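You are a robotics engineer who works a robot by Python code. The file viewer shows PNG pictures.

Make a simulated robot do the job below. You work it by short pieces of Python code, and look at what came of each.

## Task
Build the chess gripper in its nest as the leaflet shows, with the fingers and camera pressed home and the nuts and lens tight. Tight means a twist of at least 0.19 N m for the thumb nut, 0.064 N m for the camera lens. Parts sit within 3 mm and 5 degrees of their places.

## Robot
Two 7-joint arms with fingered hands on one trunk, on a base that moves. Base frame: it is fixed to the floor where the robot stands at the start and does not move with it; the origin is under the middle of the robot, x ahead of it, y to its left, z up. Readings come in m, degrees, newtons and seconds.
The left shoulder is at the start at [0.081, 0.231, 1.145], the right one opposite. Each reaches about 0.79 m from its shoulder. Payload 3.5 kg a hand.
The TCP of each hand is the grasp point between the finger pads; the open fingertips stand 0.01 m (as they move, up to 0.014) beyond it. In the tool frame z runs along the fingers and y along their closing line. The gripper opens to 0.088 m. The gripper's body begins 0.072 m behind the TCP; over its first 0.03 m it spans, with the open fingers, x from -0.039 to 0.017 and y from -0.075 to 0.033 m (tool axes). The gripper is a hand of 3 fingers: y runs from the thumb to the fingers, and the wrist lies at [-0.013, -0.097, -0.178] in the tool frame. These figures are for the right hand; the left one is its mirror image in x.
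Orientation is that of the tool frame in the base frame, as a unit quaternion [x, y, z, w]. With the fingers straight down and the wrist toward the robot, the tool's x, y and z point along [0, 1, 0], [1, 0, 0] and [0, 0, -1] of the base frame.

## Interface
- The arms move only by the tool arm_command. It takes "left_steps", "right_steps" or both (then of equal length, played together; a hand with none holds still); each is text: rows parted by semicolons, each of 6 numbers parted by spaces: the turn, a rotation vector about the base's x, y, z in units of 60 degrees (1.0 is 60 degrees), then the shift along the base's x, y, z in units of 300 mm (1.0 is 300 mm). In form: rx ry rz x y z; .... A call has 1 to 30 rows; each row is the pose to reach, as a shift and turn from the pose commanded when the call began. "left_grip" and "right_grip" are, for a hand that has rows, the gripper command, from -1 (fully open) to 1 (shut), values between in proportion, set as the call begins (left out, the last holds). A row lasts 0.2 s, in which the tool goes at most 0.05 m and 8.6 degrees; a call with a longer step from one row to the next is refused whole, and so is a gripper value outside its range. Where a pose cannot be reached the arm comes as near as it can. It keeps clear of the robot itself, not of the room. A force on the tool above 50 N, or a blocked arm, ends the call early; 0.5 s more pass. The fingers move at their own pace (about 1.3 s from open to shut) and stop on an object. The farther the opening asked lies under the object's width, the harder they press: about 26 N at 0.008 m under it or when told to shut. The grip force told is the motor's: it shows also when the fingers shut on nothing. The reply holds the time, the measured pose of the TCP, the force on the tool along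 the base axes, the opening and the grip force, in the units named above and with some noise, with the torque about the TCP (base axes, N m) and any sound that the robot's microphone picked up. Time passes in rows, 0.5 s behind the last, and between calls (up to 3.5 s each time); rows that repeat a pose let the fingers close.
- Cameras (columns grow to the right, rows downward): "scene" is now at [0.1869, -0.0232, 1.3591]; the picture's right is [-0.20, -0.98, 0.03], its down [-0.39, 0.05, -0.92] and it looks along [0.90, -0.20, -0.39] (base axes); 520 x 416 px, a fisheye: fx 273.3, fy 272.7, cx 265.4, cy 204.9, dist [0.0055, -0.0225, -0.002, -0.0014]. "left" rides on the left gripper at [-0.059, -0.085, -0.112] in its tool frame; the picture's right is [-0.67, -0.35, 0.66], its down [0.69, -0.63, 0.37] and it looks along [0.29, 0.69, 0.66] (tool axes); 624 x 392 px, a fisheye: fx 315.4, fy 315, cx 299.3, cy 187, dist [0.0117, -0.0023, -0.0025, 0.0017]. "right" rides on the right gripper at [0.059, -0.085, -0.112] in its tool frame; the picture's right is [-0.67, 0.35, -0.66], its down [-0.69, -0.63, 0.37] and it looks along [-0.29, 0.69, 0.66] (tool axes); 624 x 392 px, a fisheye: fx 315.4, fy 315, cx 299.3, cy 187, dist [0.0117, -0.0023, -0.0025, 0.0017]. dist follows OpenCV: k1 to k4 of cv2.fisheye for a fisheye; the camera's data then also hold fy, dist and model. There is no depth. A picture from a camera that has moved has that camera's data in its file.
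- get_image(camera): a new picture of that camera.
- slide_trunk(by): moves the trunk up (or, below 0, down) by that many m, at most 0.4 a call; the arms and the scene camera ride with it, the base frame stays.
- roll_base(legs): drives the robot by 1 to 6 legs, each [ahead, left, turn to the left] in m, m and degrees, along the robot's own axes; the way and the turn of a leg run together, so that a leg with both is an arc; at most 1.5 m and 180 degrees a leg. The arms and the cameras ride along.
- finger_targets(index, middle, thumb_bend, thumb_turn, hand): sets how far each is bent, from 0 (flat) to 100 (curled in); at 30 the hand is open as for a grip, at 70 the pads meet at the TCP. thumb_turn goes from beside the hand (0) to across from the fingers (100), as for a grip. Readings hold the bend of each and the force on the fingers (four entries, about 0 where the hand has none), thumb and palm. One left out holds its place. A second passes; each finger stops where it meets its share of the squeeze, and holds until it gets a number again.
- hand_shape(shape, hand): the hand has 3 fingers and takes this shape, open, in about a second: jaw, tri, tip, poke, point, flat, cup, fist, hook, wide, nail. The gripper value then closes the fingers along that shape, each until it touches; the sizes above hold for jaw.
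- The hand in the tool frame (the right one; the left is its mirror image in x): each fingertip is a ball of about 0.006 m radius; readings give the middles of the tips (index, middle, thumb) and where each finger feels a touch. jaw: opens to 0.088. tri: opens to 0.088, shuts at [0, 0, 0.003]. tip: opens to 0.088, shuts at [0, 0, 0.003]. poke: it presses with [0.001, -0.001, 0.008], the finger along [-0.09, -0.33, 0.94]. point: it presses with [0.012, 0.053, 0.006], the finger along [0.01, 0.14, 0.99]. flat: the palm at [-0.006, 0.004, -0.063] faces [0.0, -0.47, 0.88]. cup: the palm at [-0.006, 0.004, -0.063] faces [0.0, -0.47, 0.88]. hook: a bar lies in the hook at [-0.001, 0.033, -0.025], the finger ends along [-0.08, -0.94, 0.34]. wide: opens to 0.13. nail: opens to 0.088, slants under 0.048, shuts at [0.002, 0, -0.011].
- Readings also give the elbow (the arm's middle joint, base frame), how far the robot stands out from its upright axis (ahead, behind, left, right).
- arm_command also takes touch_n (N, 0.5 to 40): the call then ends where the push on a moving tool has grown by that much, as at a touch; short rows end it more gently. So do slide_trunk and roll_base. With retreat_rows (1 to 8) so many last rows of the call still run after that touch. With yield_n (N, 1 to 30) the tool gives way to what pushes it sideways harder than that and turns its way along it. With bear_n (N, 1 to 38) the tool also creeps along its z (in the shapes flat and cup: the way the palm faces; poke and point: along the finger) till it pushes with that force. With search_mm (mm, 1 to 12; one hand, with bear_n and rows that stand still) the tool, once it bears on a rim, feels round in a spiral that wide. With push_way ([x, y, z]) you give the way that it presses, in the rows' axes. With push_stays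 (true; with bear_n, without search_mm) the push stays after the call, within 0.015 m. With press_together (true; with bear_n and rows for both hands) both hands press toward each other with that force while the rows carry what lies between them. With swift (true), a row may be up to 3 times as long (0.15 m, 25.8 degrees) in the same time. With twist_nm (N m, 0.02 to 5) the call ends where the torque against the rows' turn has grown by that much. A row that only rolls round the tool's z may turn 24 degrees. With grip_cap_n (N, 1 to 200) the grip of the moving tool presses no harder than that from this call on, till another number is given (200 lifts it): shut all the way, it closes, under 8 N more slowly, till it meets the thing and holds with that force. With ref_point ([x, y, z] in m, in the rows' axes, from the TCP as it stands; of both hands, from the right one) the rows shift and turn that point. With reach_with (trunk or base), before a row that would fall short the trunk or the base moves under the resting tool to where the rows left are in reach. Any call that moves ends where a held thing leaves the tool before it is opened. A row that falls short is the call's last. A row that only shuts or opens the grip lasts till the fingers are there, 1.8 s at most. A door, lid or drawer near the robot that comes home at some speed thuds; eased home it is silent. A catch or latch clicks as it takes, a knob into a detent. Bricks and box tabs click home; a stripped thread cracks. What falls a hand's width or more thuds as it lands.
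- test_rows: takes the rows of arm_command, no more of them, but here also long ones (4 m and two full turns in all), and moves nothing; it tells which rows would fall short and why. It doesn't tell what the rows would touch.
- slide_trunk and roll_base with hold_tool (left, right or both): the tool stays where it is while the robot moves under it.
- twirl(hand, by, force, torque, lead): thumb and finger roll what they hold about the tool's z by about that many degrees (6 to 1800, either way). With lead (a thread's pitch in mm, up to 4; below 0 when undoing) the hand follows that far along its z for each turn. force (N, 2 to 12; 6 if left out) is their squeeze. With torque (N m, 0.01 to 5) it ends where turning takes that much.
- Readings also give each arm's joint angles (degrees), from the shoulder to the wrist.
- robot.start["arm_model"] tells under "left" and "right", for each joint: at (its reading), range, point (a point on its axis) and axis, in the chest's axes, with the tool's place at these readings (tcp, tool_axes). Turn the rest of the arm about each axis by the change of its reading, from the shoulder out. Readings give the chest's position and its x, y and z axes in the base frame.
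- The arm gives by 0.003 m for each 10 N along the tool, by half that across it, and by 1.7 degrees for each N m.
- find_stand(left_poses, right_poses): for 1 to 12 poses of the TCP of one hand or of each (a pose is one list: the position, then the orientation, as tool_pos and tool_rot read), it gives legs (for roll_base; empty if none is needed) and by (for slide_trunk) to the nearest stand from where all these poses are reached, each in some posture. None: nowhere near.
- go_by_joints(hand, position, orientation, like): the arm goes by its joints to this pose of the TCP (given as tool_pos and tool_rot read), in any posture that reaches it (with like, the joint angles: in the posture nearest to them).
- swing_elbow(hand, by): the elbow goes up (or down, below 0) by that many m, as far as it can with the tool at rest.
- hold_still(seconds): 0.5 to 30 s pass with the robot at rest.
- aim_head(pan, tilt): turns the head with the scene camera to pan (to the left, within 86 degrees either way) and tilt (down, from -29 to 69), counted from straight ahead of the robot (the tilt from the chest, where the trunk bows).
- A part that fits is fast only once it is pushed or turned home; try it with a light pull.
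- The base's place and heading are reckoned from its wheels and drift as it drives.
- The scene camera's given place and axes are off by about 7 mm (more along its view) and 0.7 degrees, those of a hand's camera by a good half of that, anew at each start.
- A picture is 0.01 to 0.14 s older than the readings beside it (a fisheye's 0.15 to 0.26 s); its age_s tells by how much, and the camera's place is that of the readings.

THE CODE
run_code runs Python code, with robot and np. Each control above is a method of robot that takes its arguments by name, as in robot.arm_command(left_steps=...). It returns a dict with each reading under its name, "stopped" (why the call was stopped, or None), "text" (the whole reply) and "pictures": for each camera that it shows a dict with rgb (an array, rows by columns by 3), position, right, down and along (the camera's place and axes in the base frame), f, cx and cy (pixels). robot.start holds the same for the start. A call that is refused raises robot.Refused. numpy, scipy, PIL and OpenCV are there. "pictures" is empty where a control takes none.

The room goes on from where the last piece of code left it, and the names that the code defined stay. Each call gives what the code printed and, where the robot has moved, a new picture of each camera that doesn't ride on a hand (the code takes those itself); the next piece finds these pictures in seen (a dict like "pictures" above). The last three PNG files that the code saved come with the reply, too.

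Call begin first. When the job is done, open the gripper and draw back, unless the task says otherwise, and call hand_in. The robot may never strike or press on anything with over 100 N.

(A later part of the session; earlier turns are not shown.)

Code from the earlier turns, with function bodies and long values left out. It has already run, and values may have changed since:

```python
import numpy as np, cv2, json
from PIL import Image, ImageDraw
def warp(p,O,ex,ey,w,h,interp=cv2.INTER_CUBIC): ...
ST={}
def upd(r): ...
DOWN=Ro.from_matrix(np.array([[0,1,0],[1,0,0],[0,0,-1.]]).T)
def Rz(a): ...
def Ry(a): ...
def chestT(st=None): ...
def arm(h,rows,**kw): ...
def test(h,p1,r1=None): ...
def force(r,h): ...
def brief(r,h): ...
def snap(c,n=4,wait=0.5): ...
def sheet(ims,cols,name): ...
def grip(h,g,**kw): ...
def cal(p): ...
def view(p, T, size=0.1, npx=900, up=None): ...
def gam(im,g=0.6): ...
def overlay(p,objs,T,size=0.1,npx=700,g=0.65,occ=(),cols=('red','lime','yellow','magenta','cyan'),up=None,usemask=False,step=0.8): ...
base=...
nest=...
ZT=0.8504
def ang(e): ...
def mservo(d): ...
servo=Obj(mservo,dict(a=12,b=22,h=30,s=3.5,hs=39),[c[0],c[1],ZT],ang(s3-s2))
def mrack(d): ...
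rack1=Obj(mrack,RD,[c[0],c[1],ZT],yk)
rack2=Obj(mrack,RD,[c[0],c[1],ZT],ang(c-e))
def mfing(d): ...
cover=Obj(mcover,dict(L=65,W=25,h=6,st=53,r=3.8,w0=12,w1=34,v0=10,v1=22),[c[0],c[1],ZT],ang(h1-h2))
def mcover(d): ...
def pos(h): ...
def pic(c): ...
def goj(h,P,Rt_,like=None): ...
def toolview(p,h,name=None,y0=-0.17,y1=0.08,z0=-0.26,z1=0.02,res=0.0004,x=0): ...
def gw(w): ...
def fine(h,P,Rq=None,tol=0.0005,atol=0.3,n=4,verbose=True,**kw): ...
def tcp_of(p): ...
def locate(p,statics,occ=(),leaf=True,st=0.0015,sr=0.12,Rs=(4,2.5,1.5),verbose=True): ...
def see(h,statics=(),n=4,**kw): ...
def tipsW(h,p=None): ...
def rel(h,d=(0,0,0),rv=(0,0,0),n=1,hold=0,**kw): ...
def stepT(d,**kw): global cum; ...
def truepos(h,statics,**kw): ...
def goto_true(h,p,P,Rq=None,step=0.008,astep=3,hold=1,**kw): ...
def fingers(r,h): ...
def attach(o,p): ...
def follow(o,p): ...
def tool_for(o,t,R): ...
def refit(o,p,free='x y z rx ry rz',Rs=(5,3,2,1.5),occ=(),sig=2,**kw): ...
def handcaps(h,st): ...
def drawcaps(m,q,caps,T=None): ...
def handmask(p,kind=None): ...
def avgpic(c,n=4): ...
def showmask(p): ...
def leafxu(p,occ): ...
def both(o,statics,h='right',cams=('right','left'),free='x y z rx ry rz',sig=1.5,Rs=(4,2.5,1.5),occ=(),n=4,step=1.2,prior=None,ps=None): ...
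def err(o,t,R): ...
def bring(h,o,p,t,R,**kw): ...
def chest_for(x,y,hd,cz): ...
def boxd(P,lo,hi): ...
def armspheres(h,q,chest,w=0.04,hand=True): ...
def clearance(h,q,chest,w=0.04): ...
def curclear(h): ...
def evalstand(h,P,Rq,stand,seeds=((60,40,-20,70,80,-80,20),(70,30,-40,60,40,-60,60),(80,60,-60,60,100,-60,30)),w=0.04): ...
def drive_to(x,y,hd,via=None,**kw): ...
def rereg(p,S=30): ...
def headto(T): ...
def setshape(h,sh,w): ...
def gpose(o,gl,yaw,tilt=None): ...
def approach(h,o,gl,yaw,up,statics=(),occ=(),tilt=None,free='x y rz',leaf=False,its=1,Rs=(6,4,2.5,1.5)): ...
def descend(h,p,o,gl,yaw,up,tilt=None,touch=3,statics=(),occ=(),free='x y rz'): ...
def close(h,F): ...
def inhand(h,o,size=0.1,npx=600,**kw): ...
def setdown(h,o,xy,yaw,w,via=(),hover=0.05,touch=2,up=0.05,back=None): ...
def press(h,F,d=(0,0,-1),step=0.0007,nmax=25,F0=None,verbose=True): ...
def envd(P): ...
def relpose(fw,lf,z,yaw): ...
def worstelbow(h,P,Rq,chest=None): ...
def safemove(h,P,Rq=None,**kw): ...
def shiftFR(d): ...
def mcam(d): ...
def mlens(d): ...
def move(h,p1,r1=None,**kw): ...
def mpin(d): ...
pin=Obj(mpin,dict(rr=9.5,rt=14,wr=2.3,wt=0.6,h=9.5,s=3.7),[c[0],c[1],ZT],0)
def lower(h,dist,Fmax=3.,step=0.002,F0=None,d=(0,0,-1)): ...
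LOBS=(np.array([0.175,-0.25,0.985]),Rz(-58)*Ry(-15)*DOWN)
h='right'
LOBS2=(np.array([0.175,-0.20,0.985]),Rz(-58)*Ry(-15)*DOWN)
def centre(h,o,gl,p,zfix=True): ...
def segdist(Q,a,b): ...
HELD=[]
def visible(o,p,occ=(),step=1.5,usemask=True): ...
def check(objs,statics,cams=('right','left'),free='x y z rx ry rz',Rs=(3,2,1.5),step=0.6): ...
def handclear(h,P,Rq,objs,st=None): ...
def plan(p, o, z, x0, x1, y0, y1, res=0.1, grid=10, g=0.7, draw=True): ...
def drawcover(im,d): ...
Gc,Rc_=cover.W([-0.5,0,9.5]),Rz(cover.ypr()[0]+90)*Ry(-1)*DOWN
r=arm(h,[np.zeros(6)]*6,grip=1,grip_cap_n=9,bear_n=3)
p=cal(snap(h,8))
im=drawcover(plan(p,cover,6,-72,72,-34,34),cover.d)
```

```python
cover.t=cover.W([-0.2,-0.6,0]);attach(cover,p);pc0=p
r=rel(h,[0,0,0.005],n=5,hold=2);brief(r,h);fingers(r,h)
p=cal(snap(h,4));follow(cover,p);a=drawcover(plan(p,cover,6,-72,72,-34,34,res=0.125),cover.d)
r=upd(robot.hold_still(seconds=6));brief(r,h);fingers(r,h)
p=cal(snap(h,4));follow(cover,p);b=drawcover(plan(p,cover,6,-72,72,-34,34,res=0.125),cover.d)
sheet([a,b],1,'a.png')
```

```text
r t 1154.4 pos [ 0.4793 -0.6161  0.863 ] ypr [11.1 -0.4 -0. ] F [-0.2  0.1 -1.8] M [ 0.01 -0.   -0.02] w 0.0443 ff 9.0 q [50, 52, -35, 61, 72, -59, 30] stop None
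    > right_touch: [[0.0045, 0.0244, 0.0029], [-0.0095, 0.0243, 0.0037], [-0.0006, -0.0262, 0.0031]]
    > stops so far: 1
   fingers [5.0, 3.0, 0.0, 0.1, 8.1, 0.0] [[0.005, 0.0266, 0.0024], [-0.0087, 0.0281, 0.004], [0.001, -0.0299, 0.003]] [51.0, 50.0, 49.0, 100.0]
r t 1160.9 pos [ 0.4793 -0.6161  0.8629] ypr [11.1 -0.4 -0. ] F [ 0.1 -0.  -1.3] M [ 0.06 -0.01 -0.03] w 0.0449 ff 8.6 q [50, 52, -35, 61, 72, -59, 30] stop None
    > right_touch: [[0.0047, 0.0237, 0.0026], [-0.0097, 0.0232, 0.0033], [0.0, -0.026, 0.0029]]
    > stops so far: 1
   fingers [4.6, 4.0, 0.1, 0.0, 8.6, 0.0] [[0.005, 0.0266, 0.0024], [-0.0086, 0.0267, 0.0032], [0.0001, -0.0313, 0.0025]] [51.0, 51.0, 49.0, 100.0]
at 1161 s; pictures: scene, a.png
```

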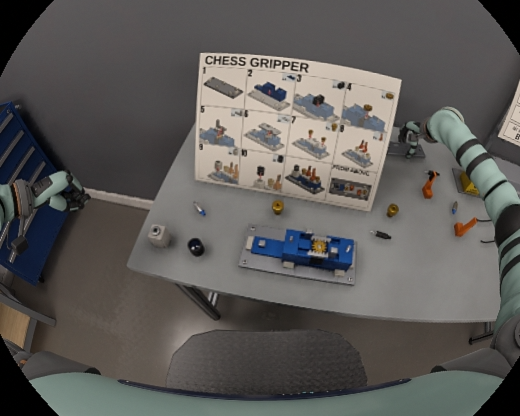

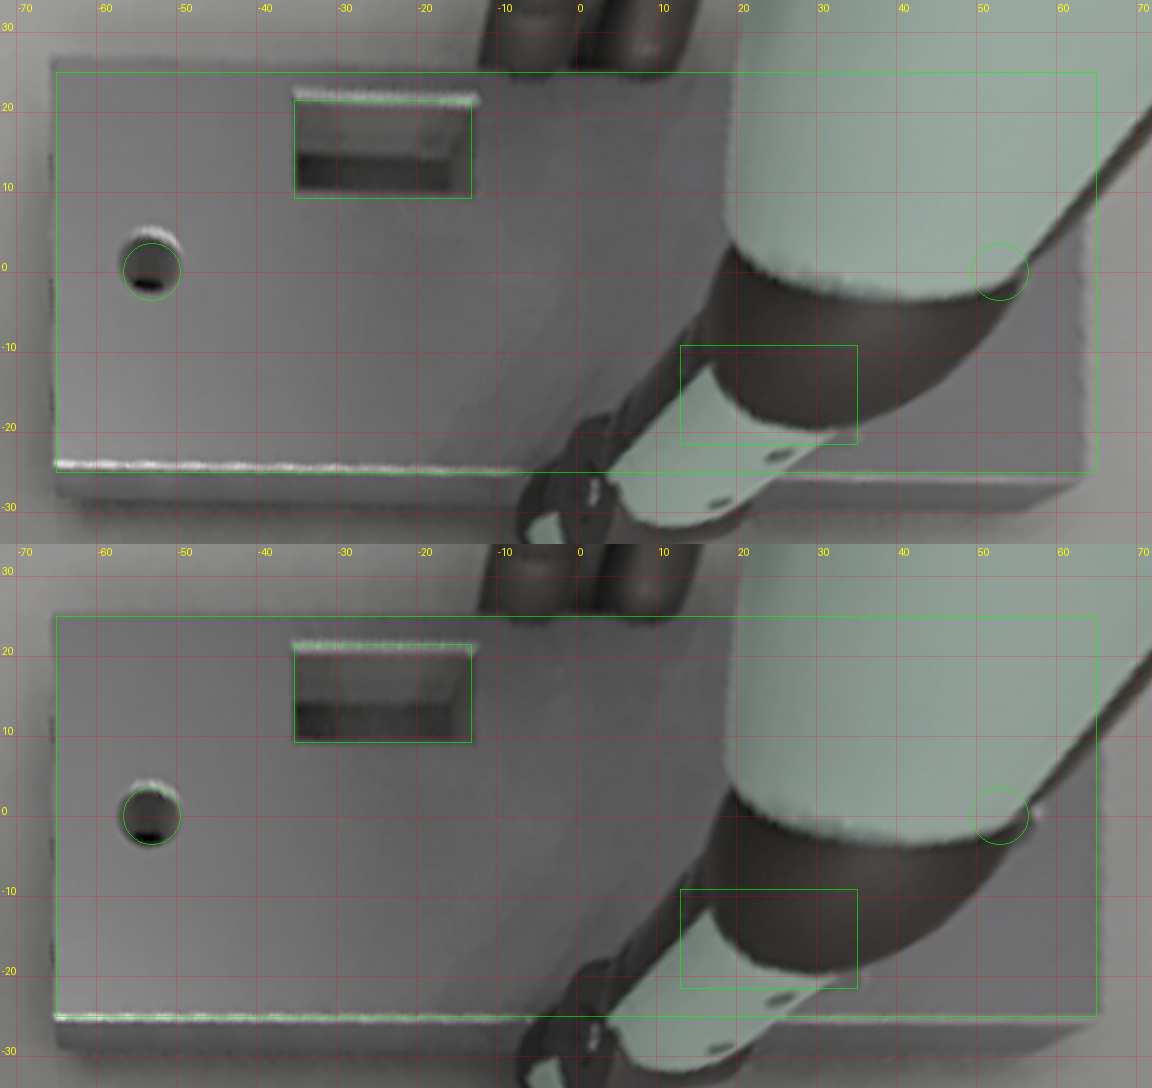

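```python
tq,Rq=tool_for(cover,[0.185,-0.66,ZT],Rz(-83));print(tq,test(h,tq,Rq))
P0=pos(h).copy()
r=move(h,[P0[0],P0[1]-0.003,0.958],None,step=0.012,quiet=True)
r=move(h,[0.27,-0.635,0.958],Rq,step=0.018,astep=3,quiet=True);fingers(r,h)
r=move(h,[tq[0],tq[1],0.945],Rq,step=0.015,astep=3,quiet=True)
r=move(h,tq+[0,0,0.008],Rq,step=0.012,quiet=True);brief(r,h);fingers(r,h)
p=cal(snap(h,2,0));follow(cover,p);a=drawcover(plan(p,cover,6,-72,72,-34,34,res=0.125),cover.d);a.save('a.png')
r=lower(h,0.011,Fmax=3.0,step=0.0014);brief(r,h)
```

```text
[ 0.1849 -0.6579  0.8601] every row is in reach
   fingers [5.5, 3.3, 0.1, 0.0, 9.0, 0.0] [[0.005, 0.0266, 0.0024], [-0.0081, 0.0277, 0.0029], [0.0017, -0.0302, 0.0026]] [51.0, 51.0, 50.0, 99.0]
r t 1169.9 pos [ 0.1835 -0.6561  0.8677] ypr [ 7.4 -0.2 -0.3] F [-0.2  0.5 -1.6] M [-0.03  0.02  0.02] w 0.0444 ff 9.3 q [2, 101, -33, 134, 36, -49, 98] stop None
    > right_touch: [[0.0048, 0.0238, 0.0029], [-0.0079, 0.024, 0.0037], [0.0004, -0.0259, 0.0019]]
    > stops so far: 1
   fingers [4.9, 4.0, 0.1, 0.0, 9.0, 0.0] [[0.005, 0.0266, 0.0024], [-0.0081, 0.0277, 0.0029], [-0.0003, -0.0306, 0.0022]] [51.0, 51.0, 50.0, 100.0]
lower 11.0 mm [[0.0, -0.5, -0.6], [0.1, -0.4, -0.4], [-0.1, 0.1, 0.2], [0.1, 0.1, 0.5], [0.1, -0.2, 0.1], [0.1, -0.6, 0.2], [0.5, -0.4, 2.6], [0.5, -1.1, 5.3]]
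r t 1176.3 pos [ 0.184  -0.6571  0.8601] ypr [ 7.3 -0.3 -0.4] F [ 0.4 -0.7  4.2] M [0.02 0.04 0.04] w 0.0446 ff 8.9 q [2, 99, -33, 133, 35, -49, 97] stop None
    > right_touch: [[0.0059, 0.0254, 0.005], [-0.0088, 0.0241, 0.0032], [-0.0003, -0.0276, 0.0042]]
    > stops so far: 1
at 1176 s; pictures: scene, a.png
```

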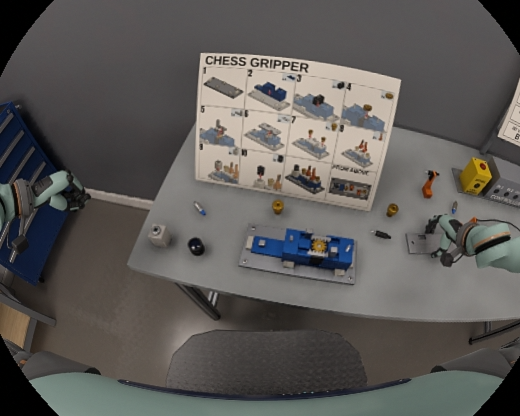

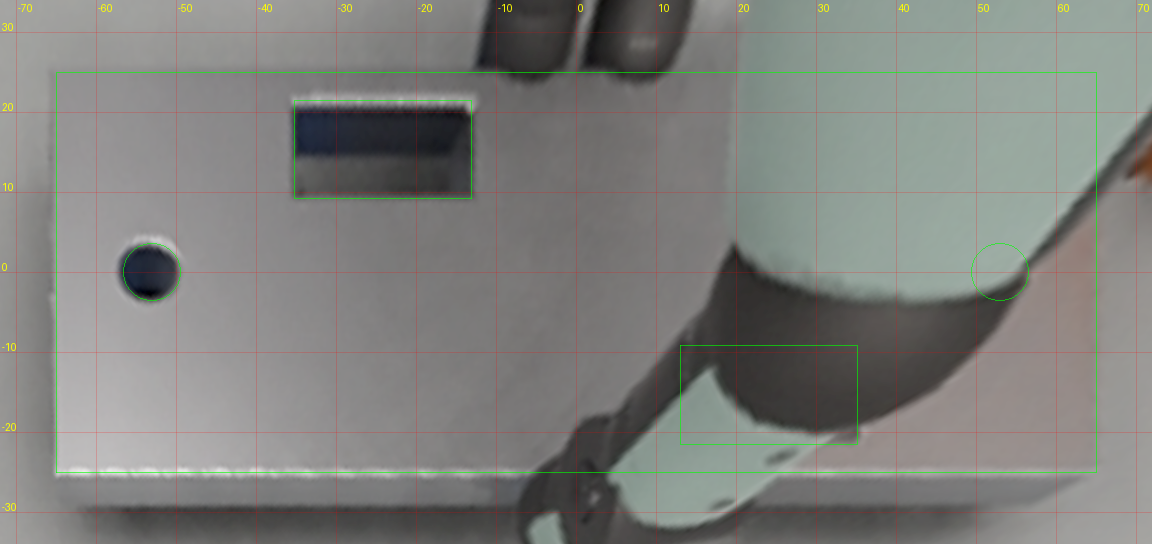

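```python
p=cal(snap(h,2,0));follow(cover,p);cover.t[2]=ZT;cover.R=Rz(cover.ypr()[0]);print(cover)
rel(h,[0,0,0.0015],n=1)
r=grip(h,gw(0.062),grip_cap_n=200)
r=rel(h,[0,0,0.03],n=5,touch_n=4)
r=move(h,[0.184,-0.657,0.975],None,step=0.015,quiet=True)
r=drive_to(-0.346,-0.33,0)
r=upd(robot.slide_trunk(by=0.03));print(r['stopped'],chestT()[0],pos('right'),pos('left'))
move('left',[0.10,-0.12,1.04],Rz(-50)*Ry(-15)*DOWN,step=0.02,astep=4,quiet=True)
move('left',LOBS2[0],LOBS2[1],step=0.02,astep=4)
move(h,[0.12,-0.58,0.99],Rz(15)*DOWN,step=0.02,astep=4)
p=cal(snap('right'));rereg(p,S=30)
q=see('right',[nest,base],occ=[rack1,rack2,pin,servo]);q=see('left',[nest,base],occ=[rack1,rack2,pin,servo])
```

```text
t [ 0.1845 -0.6607  0.8504] ypr [-82.91   0.     0.  ]
drove [-0.345 -0.333  0.206] None ['stops so far: 1']
None [-0.3496 -0.3316  1.2063] [ 0.0062 -0.7095  1.0049] [0.021  0.0019 1.0375]
l t 1189.2 pos [ 0.1738 -0.2013  0.9865] ypr [-58.4 -15.1   0.4] F [ 0.5  0.8 -0.5] M [-0.02  0.01 -0.01] w 0.0002 ff 0.0 q [46, 52, -36, 102, 95, -59, 0] stop None
    > stops so far: 1
   err mm [-1.2 -1.3  1.5] deg 0.48
r t 1191.6 pos [ 0.1205 -0.5789  0.9899] ypr [15.1  0.1  0.1] F [ 0.1 -0.4 -0.3] M [ 0.01 -0.01 -0.02] w 0.0615 ff 0.0 q [40, 72, -35, 123, 78, -80, 65] stop None
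    > stops so far: 1
   err mm [ 0.5  1.1 -0.1] deg 0.18
loc n 52 med 0.03 rot [ 0.13 -0.26 -0.1 ] t [-1.2 -1.4 -1.8]
rereg dyaw -0.1 shift [-0.5 -1.4  0. ] robot [-0.345 -0.333  0.104]
loc right leaf 52 dP [-0.   1.1 -0.7] dR [ 0.04 -0.04 -0.22]
loc left leaf 116 dP [-1.6 -2.7  0.7] dR [-0.    0.   -0.11]
at 1193 s; pictures: scene
```

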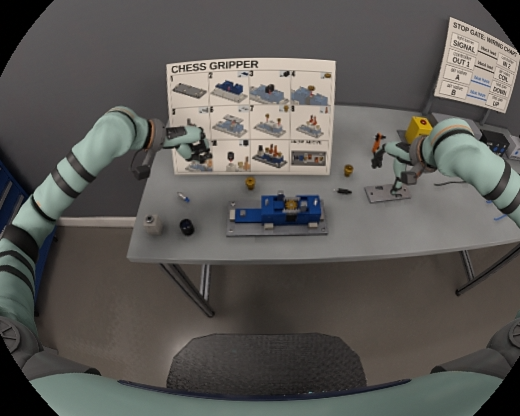

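```python
move('left',[0.175,-0.24,0.985],LOBS[1],step=0.02,astep=4,quiet=True)
Gc,Rc_=cover.W([-0.3,0,9.5]),Rz(cover.ypr()[0]+90)*Ry(-0.5)*DOWN
move(h,Gc+[0,0,0.06],Rc_,step=0.02,quiet=True)
r=move(h,Gc+[0,0,0.02],Rc_,step=0.01,touch_n=4)
p=cal(snap(h,6));print('tips',np.round(cover.L(tipsW(h,p)),1).tolist())
drawcover(plan(p,cover,6,-72,72,-34,34),cover.d).save('a.png')
```

```text
r t 1197.9 pos [ 0.1849 -0.6601  0.8808] ypr [ 6.7 -0.4 -0.2] F [-0.   0.7 -1.1] M [-0.03  0.04  0.05] w 0.0615 ff 0.0 q [33, 63, -36, 98, 64, -62, 50] stop None
    > stops so far: 1
   err mm [0.4 0.3 0.9] deg 0.44
tips [[-6.6, 37.4, 26.9], [7.7, 37.7, 26.4], [-1.7, -37.7, 28.6]]
at 1198 s; pictures: scene, a.png
```

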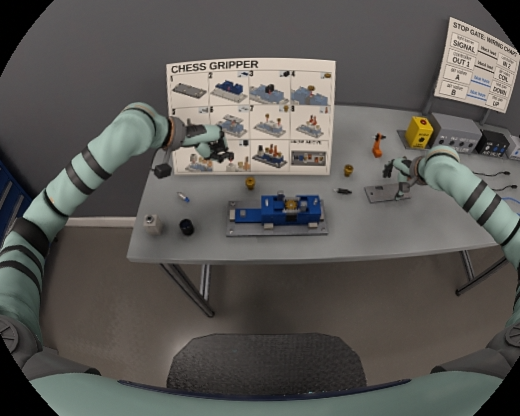

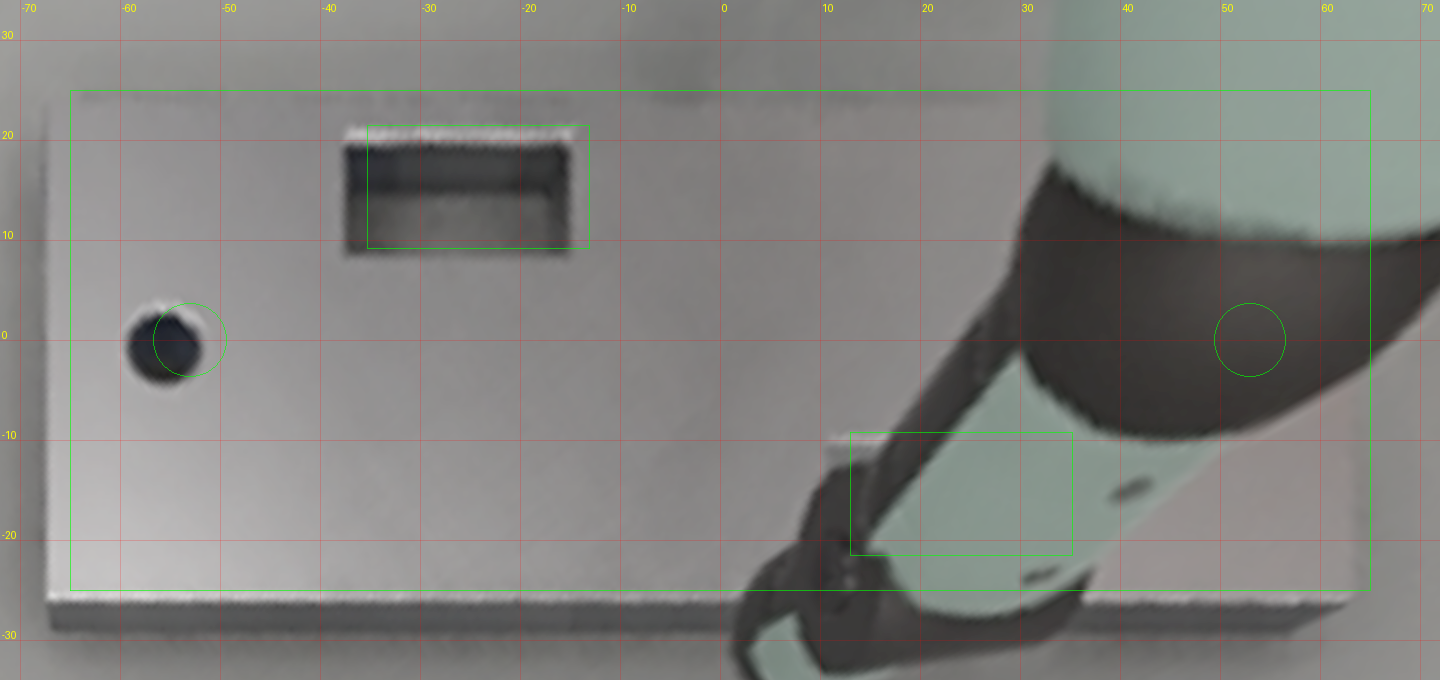

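```python
cover.t=cover.W([-2.2,-0.6,0]);cover.R=Rz(-0.2)*cover.R
Gc,Rc_=cover.W([-0.3,0,9.5]),Rz(cover.ypr()[0]+90)*Ry(-0.7)*DOWN
r=goto_true(h,p,Gc+[0,0,0.005],Rc_,step=0.005,touch_n=4);brief(r,h)
r=lower(h,0.009,Fmax=3.5,step=0.001);brief(r,h);fingers(r,h)
p=cal(snap(h,6));print('tips',np.round(cover.L(tipsW(h,p)),1).tolist())
drawcover(plan(p,cover,6,-72,72,-34,34),cover.d).save('a.png')
```

```text
r t 1199.5 pos [ 0.1833 -0.6588  0.865 ] ypr [ 6.6 -0.9  0.2] F [-0.2 -0.7  0.2] M [ 0.04 -0.    0.01] w 0.0615 ff 0.1 q [31, 61, -37, 97, 61, -59, 49] stop None
    > stops so far: 1
lower 6.0 mm [[-0.2, 0.4, 0.3], [-0.3, 0.5, 0.2], [-0.4, 0.2, 0.4], [-0.7, 0.2, 0.7], [0.2, -0.0, 0.5], [-0.2, 0.6, 3.9]]
r t 1204.8 pos [ 0.1835 -0.6585  0.8601] ypr [ 6.6 -0.9  0.2] F [0.1 0.3 3.6] M [-0.04  0.02  0.01] w 0.0613 ff 0.1 q [31, 61, -37, 96, 61, -59, 49] stop None
    > right_touch: [-, [-0.0077, 0.0377, 0.0104], [0.0022, -0.0429, 0.0094]]
    > stops so far: 1
   fingers [0.0, 1.4, 0.1, 0.0, 2.2, 0.1] [[0.0052, 0.0368, 0.0032], [-0.0092, 0.0376, 0.0028], [-0.0002, -0.0382, 0.0011]] [42.0, 42.0, 42.0, 99.0]
tips [[-4.9, 35.5, 6.0], [9.5, 36.3, 6.4], [0.2, -39.5, 7.2]]
at 1205 s; pictures: scene, a.png
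```

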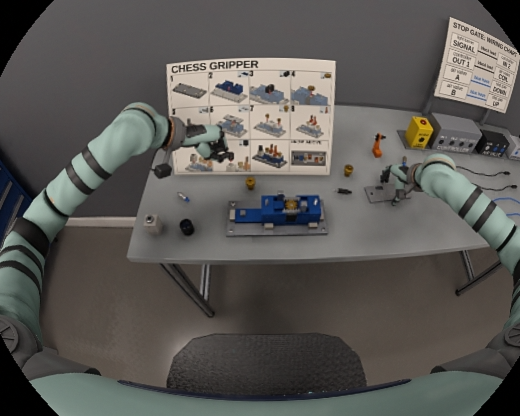

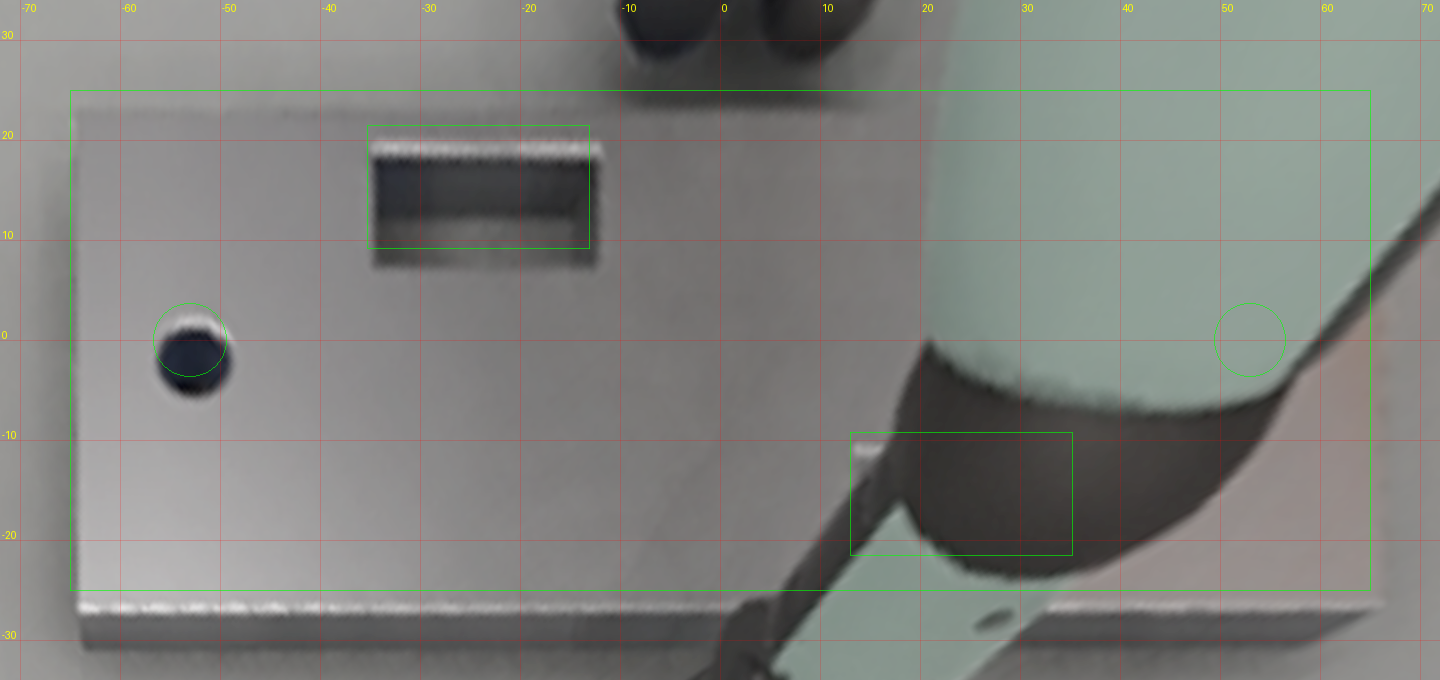

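```python
cover.t=cover.W([0.8,-1.8,0])
r=arm(h,[np.zeros(6)]*6,grip=1,grip_cap_n=9,bear_n=3);brief(r,h);fingers(r,h)
p=cal(snap(h,4));attach(cover,p);a=drawcover(plan(p,cover,6,-72,72,-34,34,res=0.125),cover.d)
r=rel(h,[0,0,0.006],n=5,hold=2);brief(r,h);fingers(r,h)
p=cal(snap(h,4,1.5));follow(cover,p);b=drawcover(plan(p,cover,6,-72,72,-34,34,res=0.125),cover.d)
sheet([a,b],1,'a.png')
```

```text
r t 1206.9 pos [ 0.1833 -0.6584  0.8585] ypr [ 6.6 -0.7  0.2] F [-0.6 -0.2  3.3] M [0.01 0.12 0.  ] w 0.0443 ff 8.8 q [31, 61, -37, 96, 61, -59, 49] stop None
    > right_touch: [[0.0049, 0.0224, 0.0034], [-0.0079, 0.0226, 0.0032], [0.001, -0.0291, 0.0041]]
    > stops so far: 1
   fingers [5.1, 2.8, 0.0, 0.0, 10.8, 0.0] [[0.0044, 0.026, 0.0033], [-0.0089, 0.0278, 0.0029], [0.0007, -0.031, 0.0026]] [51.0, 51.0, 49.0, 100.0]
r t 1209.3 pos [ 0.1828 -0.6603  0.8637] ypr [ 6.7 -0.9  0.2] F [ 0.   0.2 -0.7] M [ 0.02 -0.01  0.02] w 0.0441 ff 8.9 q [31, 61, -37, 97, 61, -59, 49] stop None
    > right_touch: [[0.0049, 0.0225, 0.0033], [-0.009, 0.0237, 0.0035], [0.0006, -0.0274, 0.0032]]
    > stops so far: 1
   fingers [5.7, 3.3, 0.1, 0.0, 9.2, 0.0] [[0.0056, 0.027, 0.0039], [-0.0089, 0.0278, 0.0029], [0.0007, -0.031, 0.0026]] [51.0, 51.0, 49.0, 100.0]
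at 1211 s; pictures: scene, a.png
```

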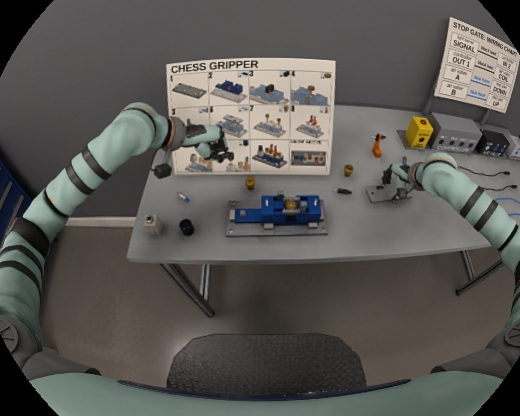

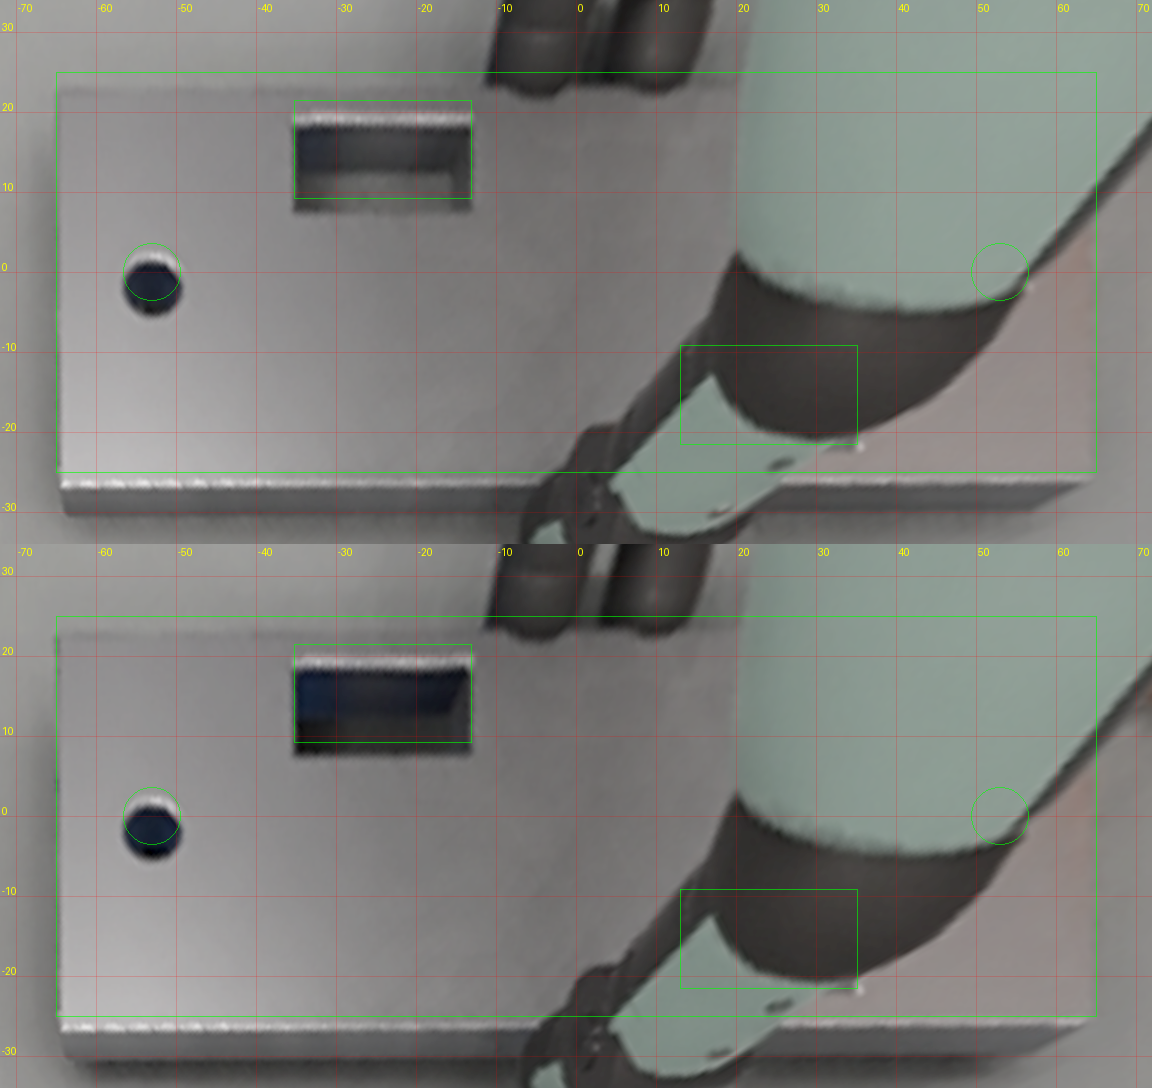

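```python
cover.t=cover.W([0.3,-0.7,-1]);attach(cover,p);HELD[:]=[('right',cover)]
CT,CR=base.W([0,0,0]),base.R
t,R=tool_for(cover,CT,CR);print(t,test(h,t,R))
P0=pos(h).copy()
r=move(h,[P0[0]-0.01,P0[1]+0.01,0.965],None,step=0.012,quiet=True)
r=move(h,[t[0],t[1],0.965],R,step=0.018,astep=3,quiet=True);fingers(r,h)
r=move(h,t+[0,0,0.033],R,step=0.008,quiet=True);brief(r,h)
ST6=[nest,base,rack1,rack2]
ps=both(cover,ST6,step=0.8,Rs=(4,3,2,1.5),occ=[pin,servo]);err(cover,CT,CR)
sheet([overlay(p,[cover,base,rack1,rack2],base.W([0,0,20]),size=0.15,npx=900,step=0.8,usemask=True) for p in ps],2,'a.png')
drawcover(plan(ps[0],cover,6,-72,72,-34,34,res=0.125),cover.d).save('b.png')
```

```text
[ 0.11   -0.3873  0.9181] every row is in reach
   fingers [5.8, 2.6, 0.0, 0.0, 8.5, 0.0] [[0.0056, 0.027, 0.0039], [-0.0091, 0.0284, 0.0027], [0.0007, -0.0312, 0.0018]] [51.0, 50.0, 50.0, 100.0]
r t 1218.1 pos [ 0.1088 -0.3867  0.9528] ypr [-0.3 -0.6  0.6] F [ 0.1  0.3 -2.2] M [ 0.01 -0.02 -0.03] w 0.0442 ff 9.1 q [57, 35, -56, 117, 69, -120, 118] stop None
    > right_touch: [[0.0046, 0.0233, 0.0031], [-0.0093, 0.023, 0.0035], [0.0002, -0.0272, 0.0019]]
    > stops so far: 1
loc right leaf 71 dP [-0.1  0.3 -2.4] dR [-0.01 -0.11 -0.33]
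loc left leaf 79 dP [-0.8 -1.   0.5] dR [ 0.02 -0.05 -0.04]
fit n 6382 med 0.44 x-0.60±0.07; y+0.13±0.07; z+0.11±0.10; rx-0.55±0.09; ry+0.63±0.18; rz+0.37±0.07
    t [ 0.1075 -0.3881  0.9427] ypr [-89.99  -0.34  -0.64]
    cam [[0.0, 0.1, -0.0], [-0.2, -0.1, -0.3]]
to target mm [  1.1   0.2 -33.6] deg [ 0.34 -0.64  0.14]
at 1219 s; pictures: scene, a.png, b.png
```

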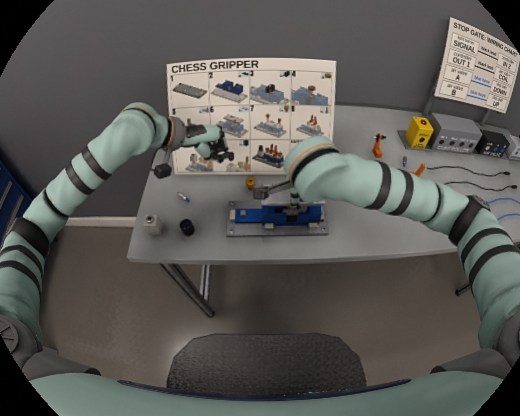

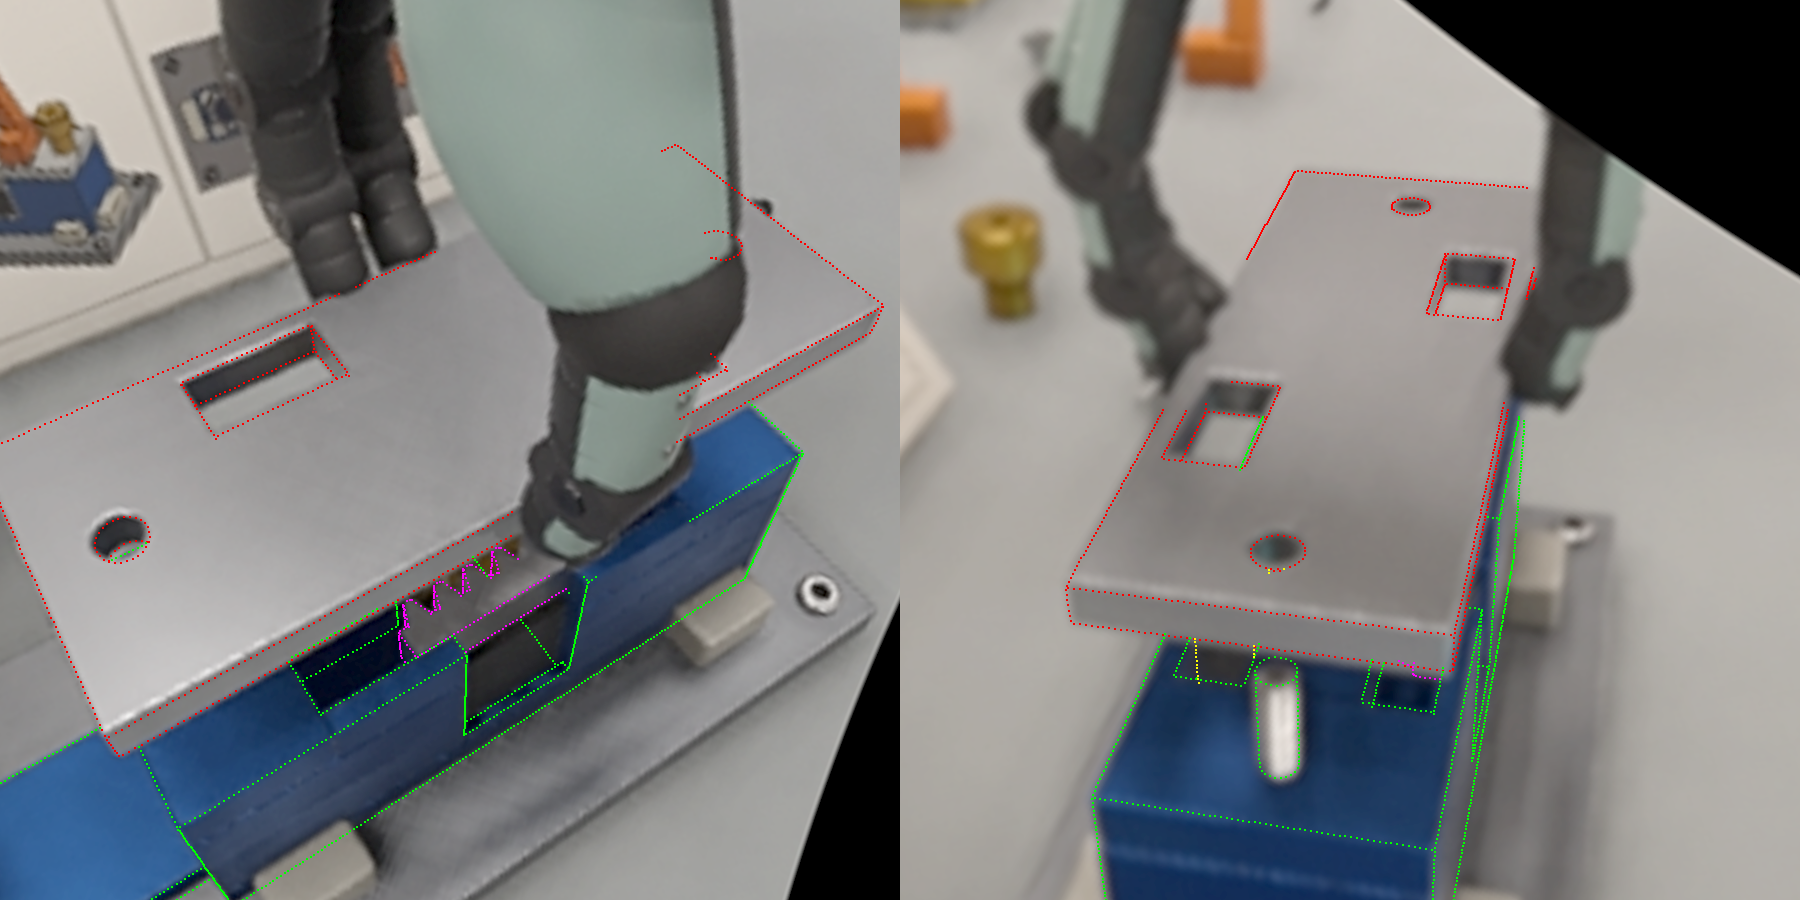

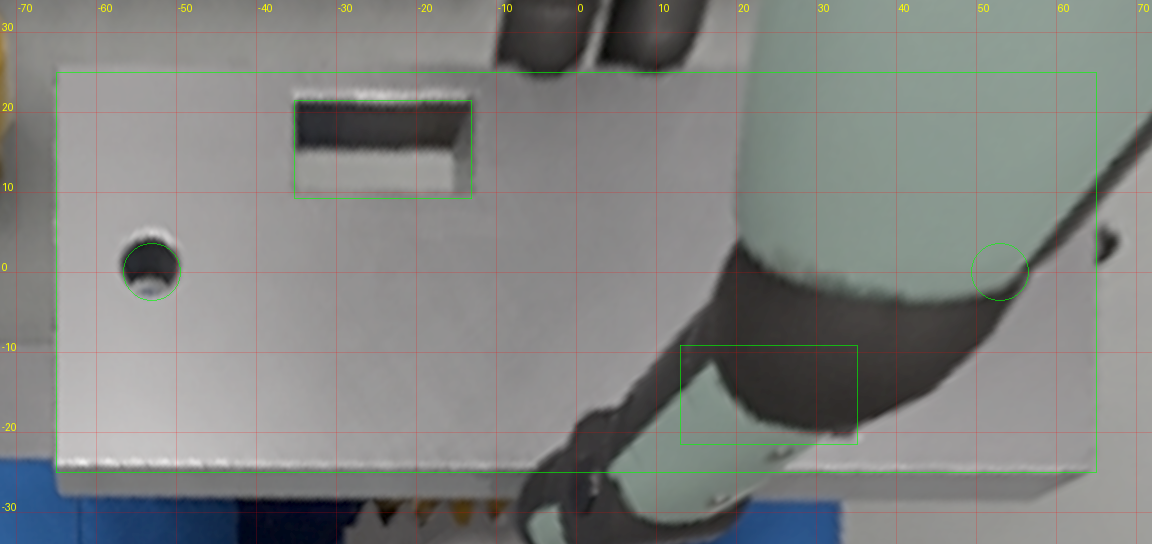

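```python
F0=force(upd(robot.hold_still(seconds=0.6)),h)
bring(h,cover,ps[0],CT+[-0.0002,0,0.0265],CR,astep=1,step=0.004)
r=lower(h,0.006,Fmax=1.6,step=0.002,F0=F0)
ps=both(cover,ST6,step=0.8,Rs=(3,2,1.5),occ=[pin,servo]);err(cover,CT,CR)
sheet([overlay(p,[cover,base,rack1,rack2],base.W([0,0,20]),size=0.15,npx=900,step=0.8,usemask=True) for p in ps],2,'a.png')
```

```text
lower 6.0 mm [[0.3, -0.3, -0.6], [0.2, -0.4, -0.5], [0.5, 0.4, -0.7]]
loc right leaf 63 dP [ 0.1 -0.4 -0.2] dR [-0.08 -0.01 -0.22]
loc left leaf 79 dP [-0.9 -1.   0.6] dR [ 0.01 -0.08 -0.05]
fit n 6001 med 0.43 x-0.10±0.07; y+0.25±0.07; z+0.25±0.11; rx-0.25±0.10; ry+0.61±0.18; rz+0.06±0.07
    t [ 0.1086 -0.3871  0.9298] ypr [-89.6   -0.15  -0.52]
    cam [[-0.1, 0.2, -0.2], [-0.1, -0.2, -0.1]]
to target mm [ -0.1  -0.8 -20.7] deg [ 0.16 -0.52 -0.26]
at 1223 s; pictures: scene, a.png
```

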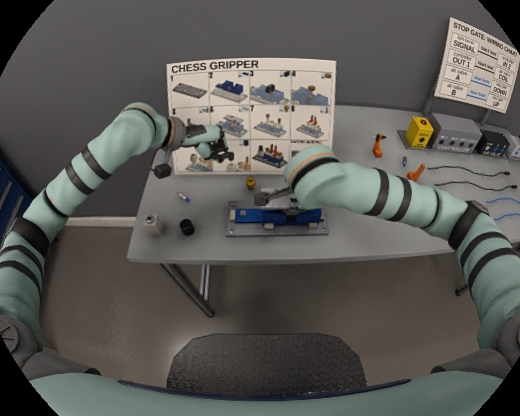

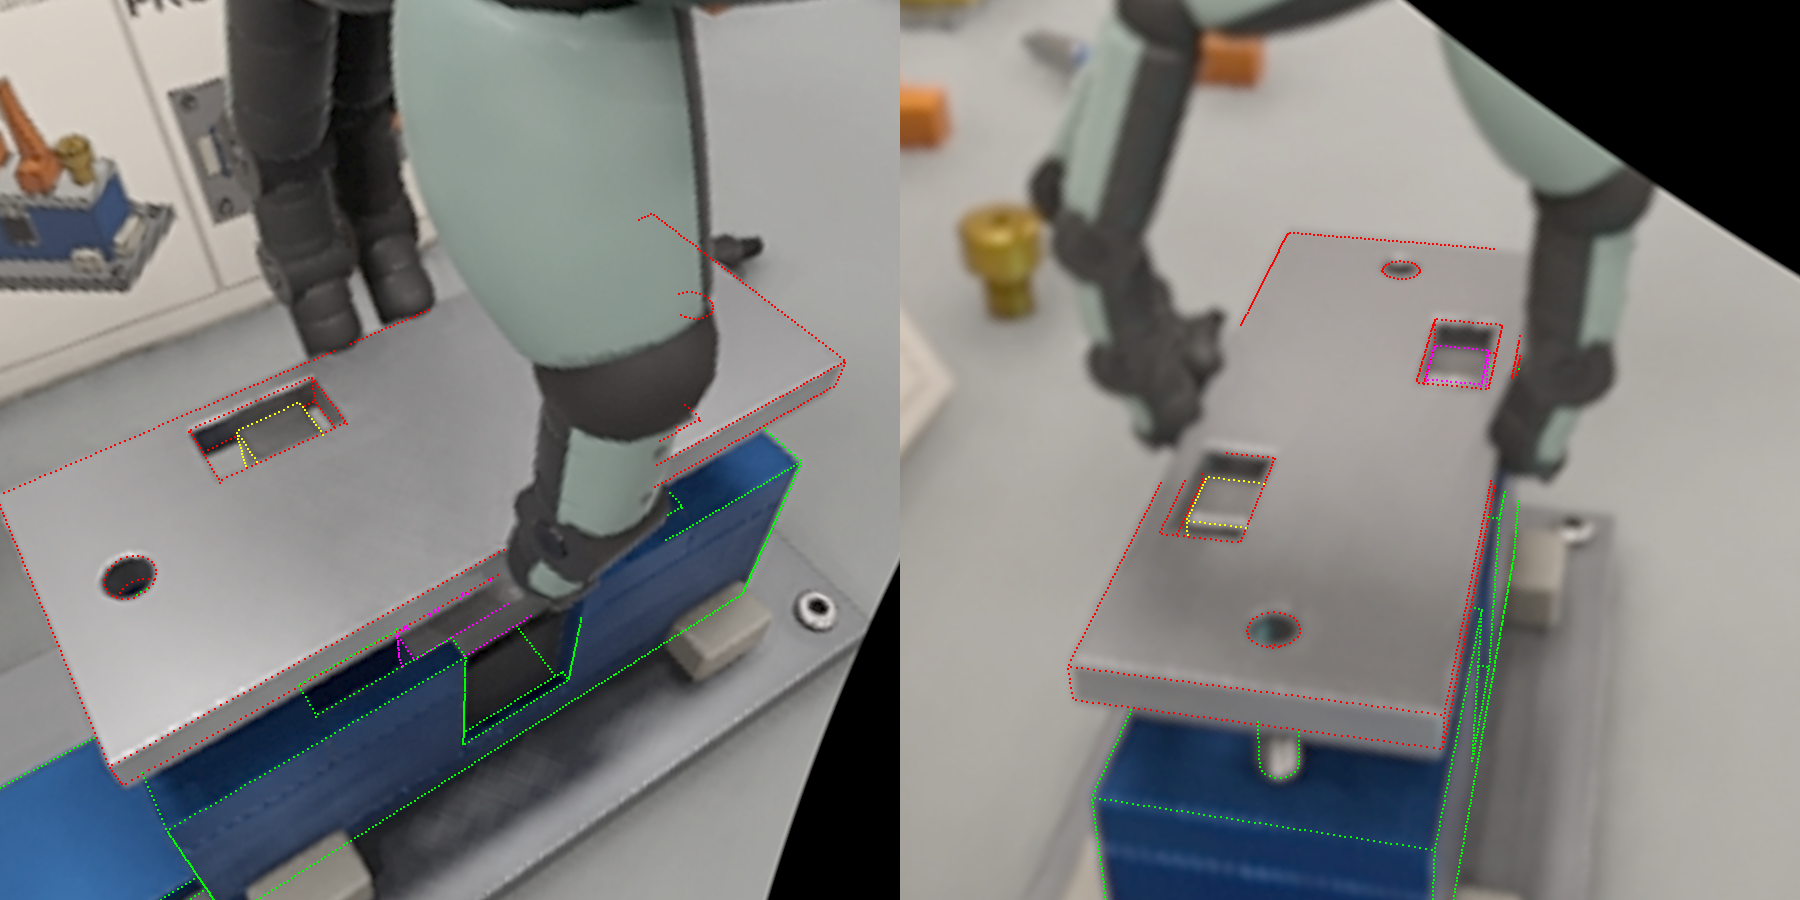

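```python
bring(h,cover,ps[0],CT+[-0.0002,0.0001,0.0200],CR,astep=1,step=0.004)
r=lower(h,0.008,Fmax=1.8,step=0.001,F0=F0);brief(r,h)
ps=both(cover,ST6,step=0.8,Rs=(3,2,1.5),occ=[pin,servo]);err(cover,CT,CR)
sheet([overlay(p,[cover,base,rack1,rack2],base.W([0,0,15]),size=0.15,npx=900,step=0.8,usemask=True) for p in ps],2,'a.png')
```

```text
lower 8.0 mm [[0.3, -0.2, -0.5], [1.5, 0.1, 1.0], [0.5, -0.5, -0.4], [1.1, 0.1, 0.4], [1.0, -0.6, -0.5], [0.3, -0.5, -0.6], [0.2, -0.8, 0.0], [1.4, -0.9, 0.8]]
r t 1228.9 pos [ 0.1088 -0.3869  0.9303] ypr [ 0.1 -1.8  1.1] F [ 1.2 -0.7 -0. ] M [-0.   -0.02  0.06] w 0.0437 ff 9.2 q [54, 35, -58, 117, 62, -115, 116] stop None
    > right_touch: [[0.005, 0.0245, 0.0029], [-0.01, 0.0246, 0.0045], [0.0015, -0.026, 0.0029]]
    > stops so far: 1
loc right leaf 60 dP [ 0.6 -0.7 -0.1] dR [ 0.05 -0.16 -0.34]
loc left leaf 79 dP [-0.9 -1.   0.5] dR [ 0.01 -0.08 -0.05]
fit n 5893 med 0.41 x+0.31±0.08; y-0.08±0.07; z+0.01±0.11; rx-0.26±0.10; ry-0.54±0.16; rz-0.46±0.07
    t [ 0.1082 -0.3876  0.9215] ypr [-89.96  -0.45   0.47]
    cam [[-0.1, 0.1, -0.1], [-0.1, -0.2, -0.1]]
to target mm [  0.4  -0.3 -12.3] deg [0.45 0.47 0.1 ]
at 1229 s; pictures: scene, a.png
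```

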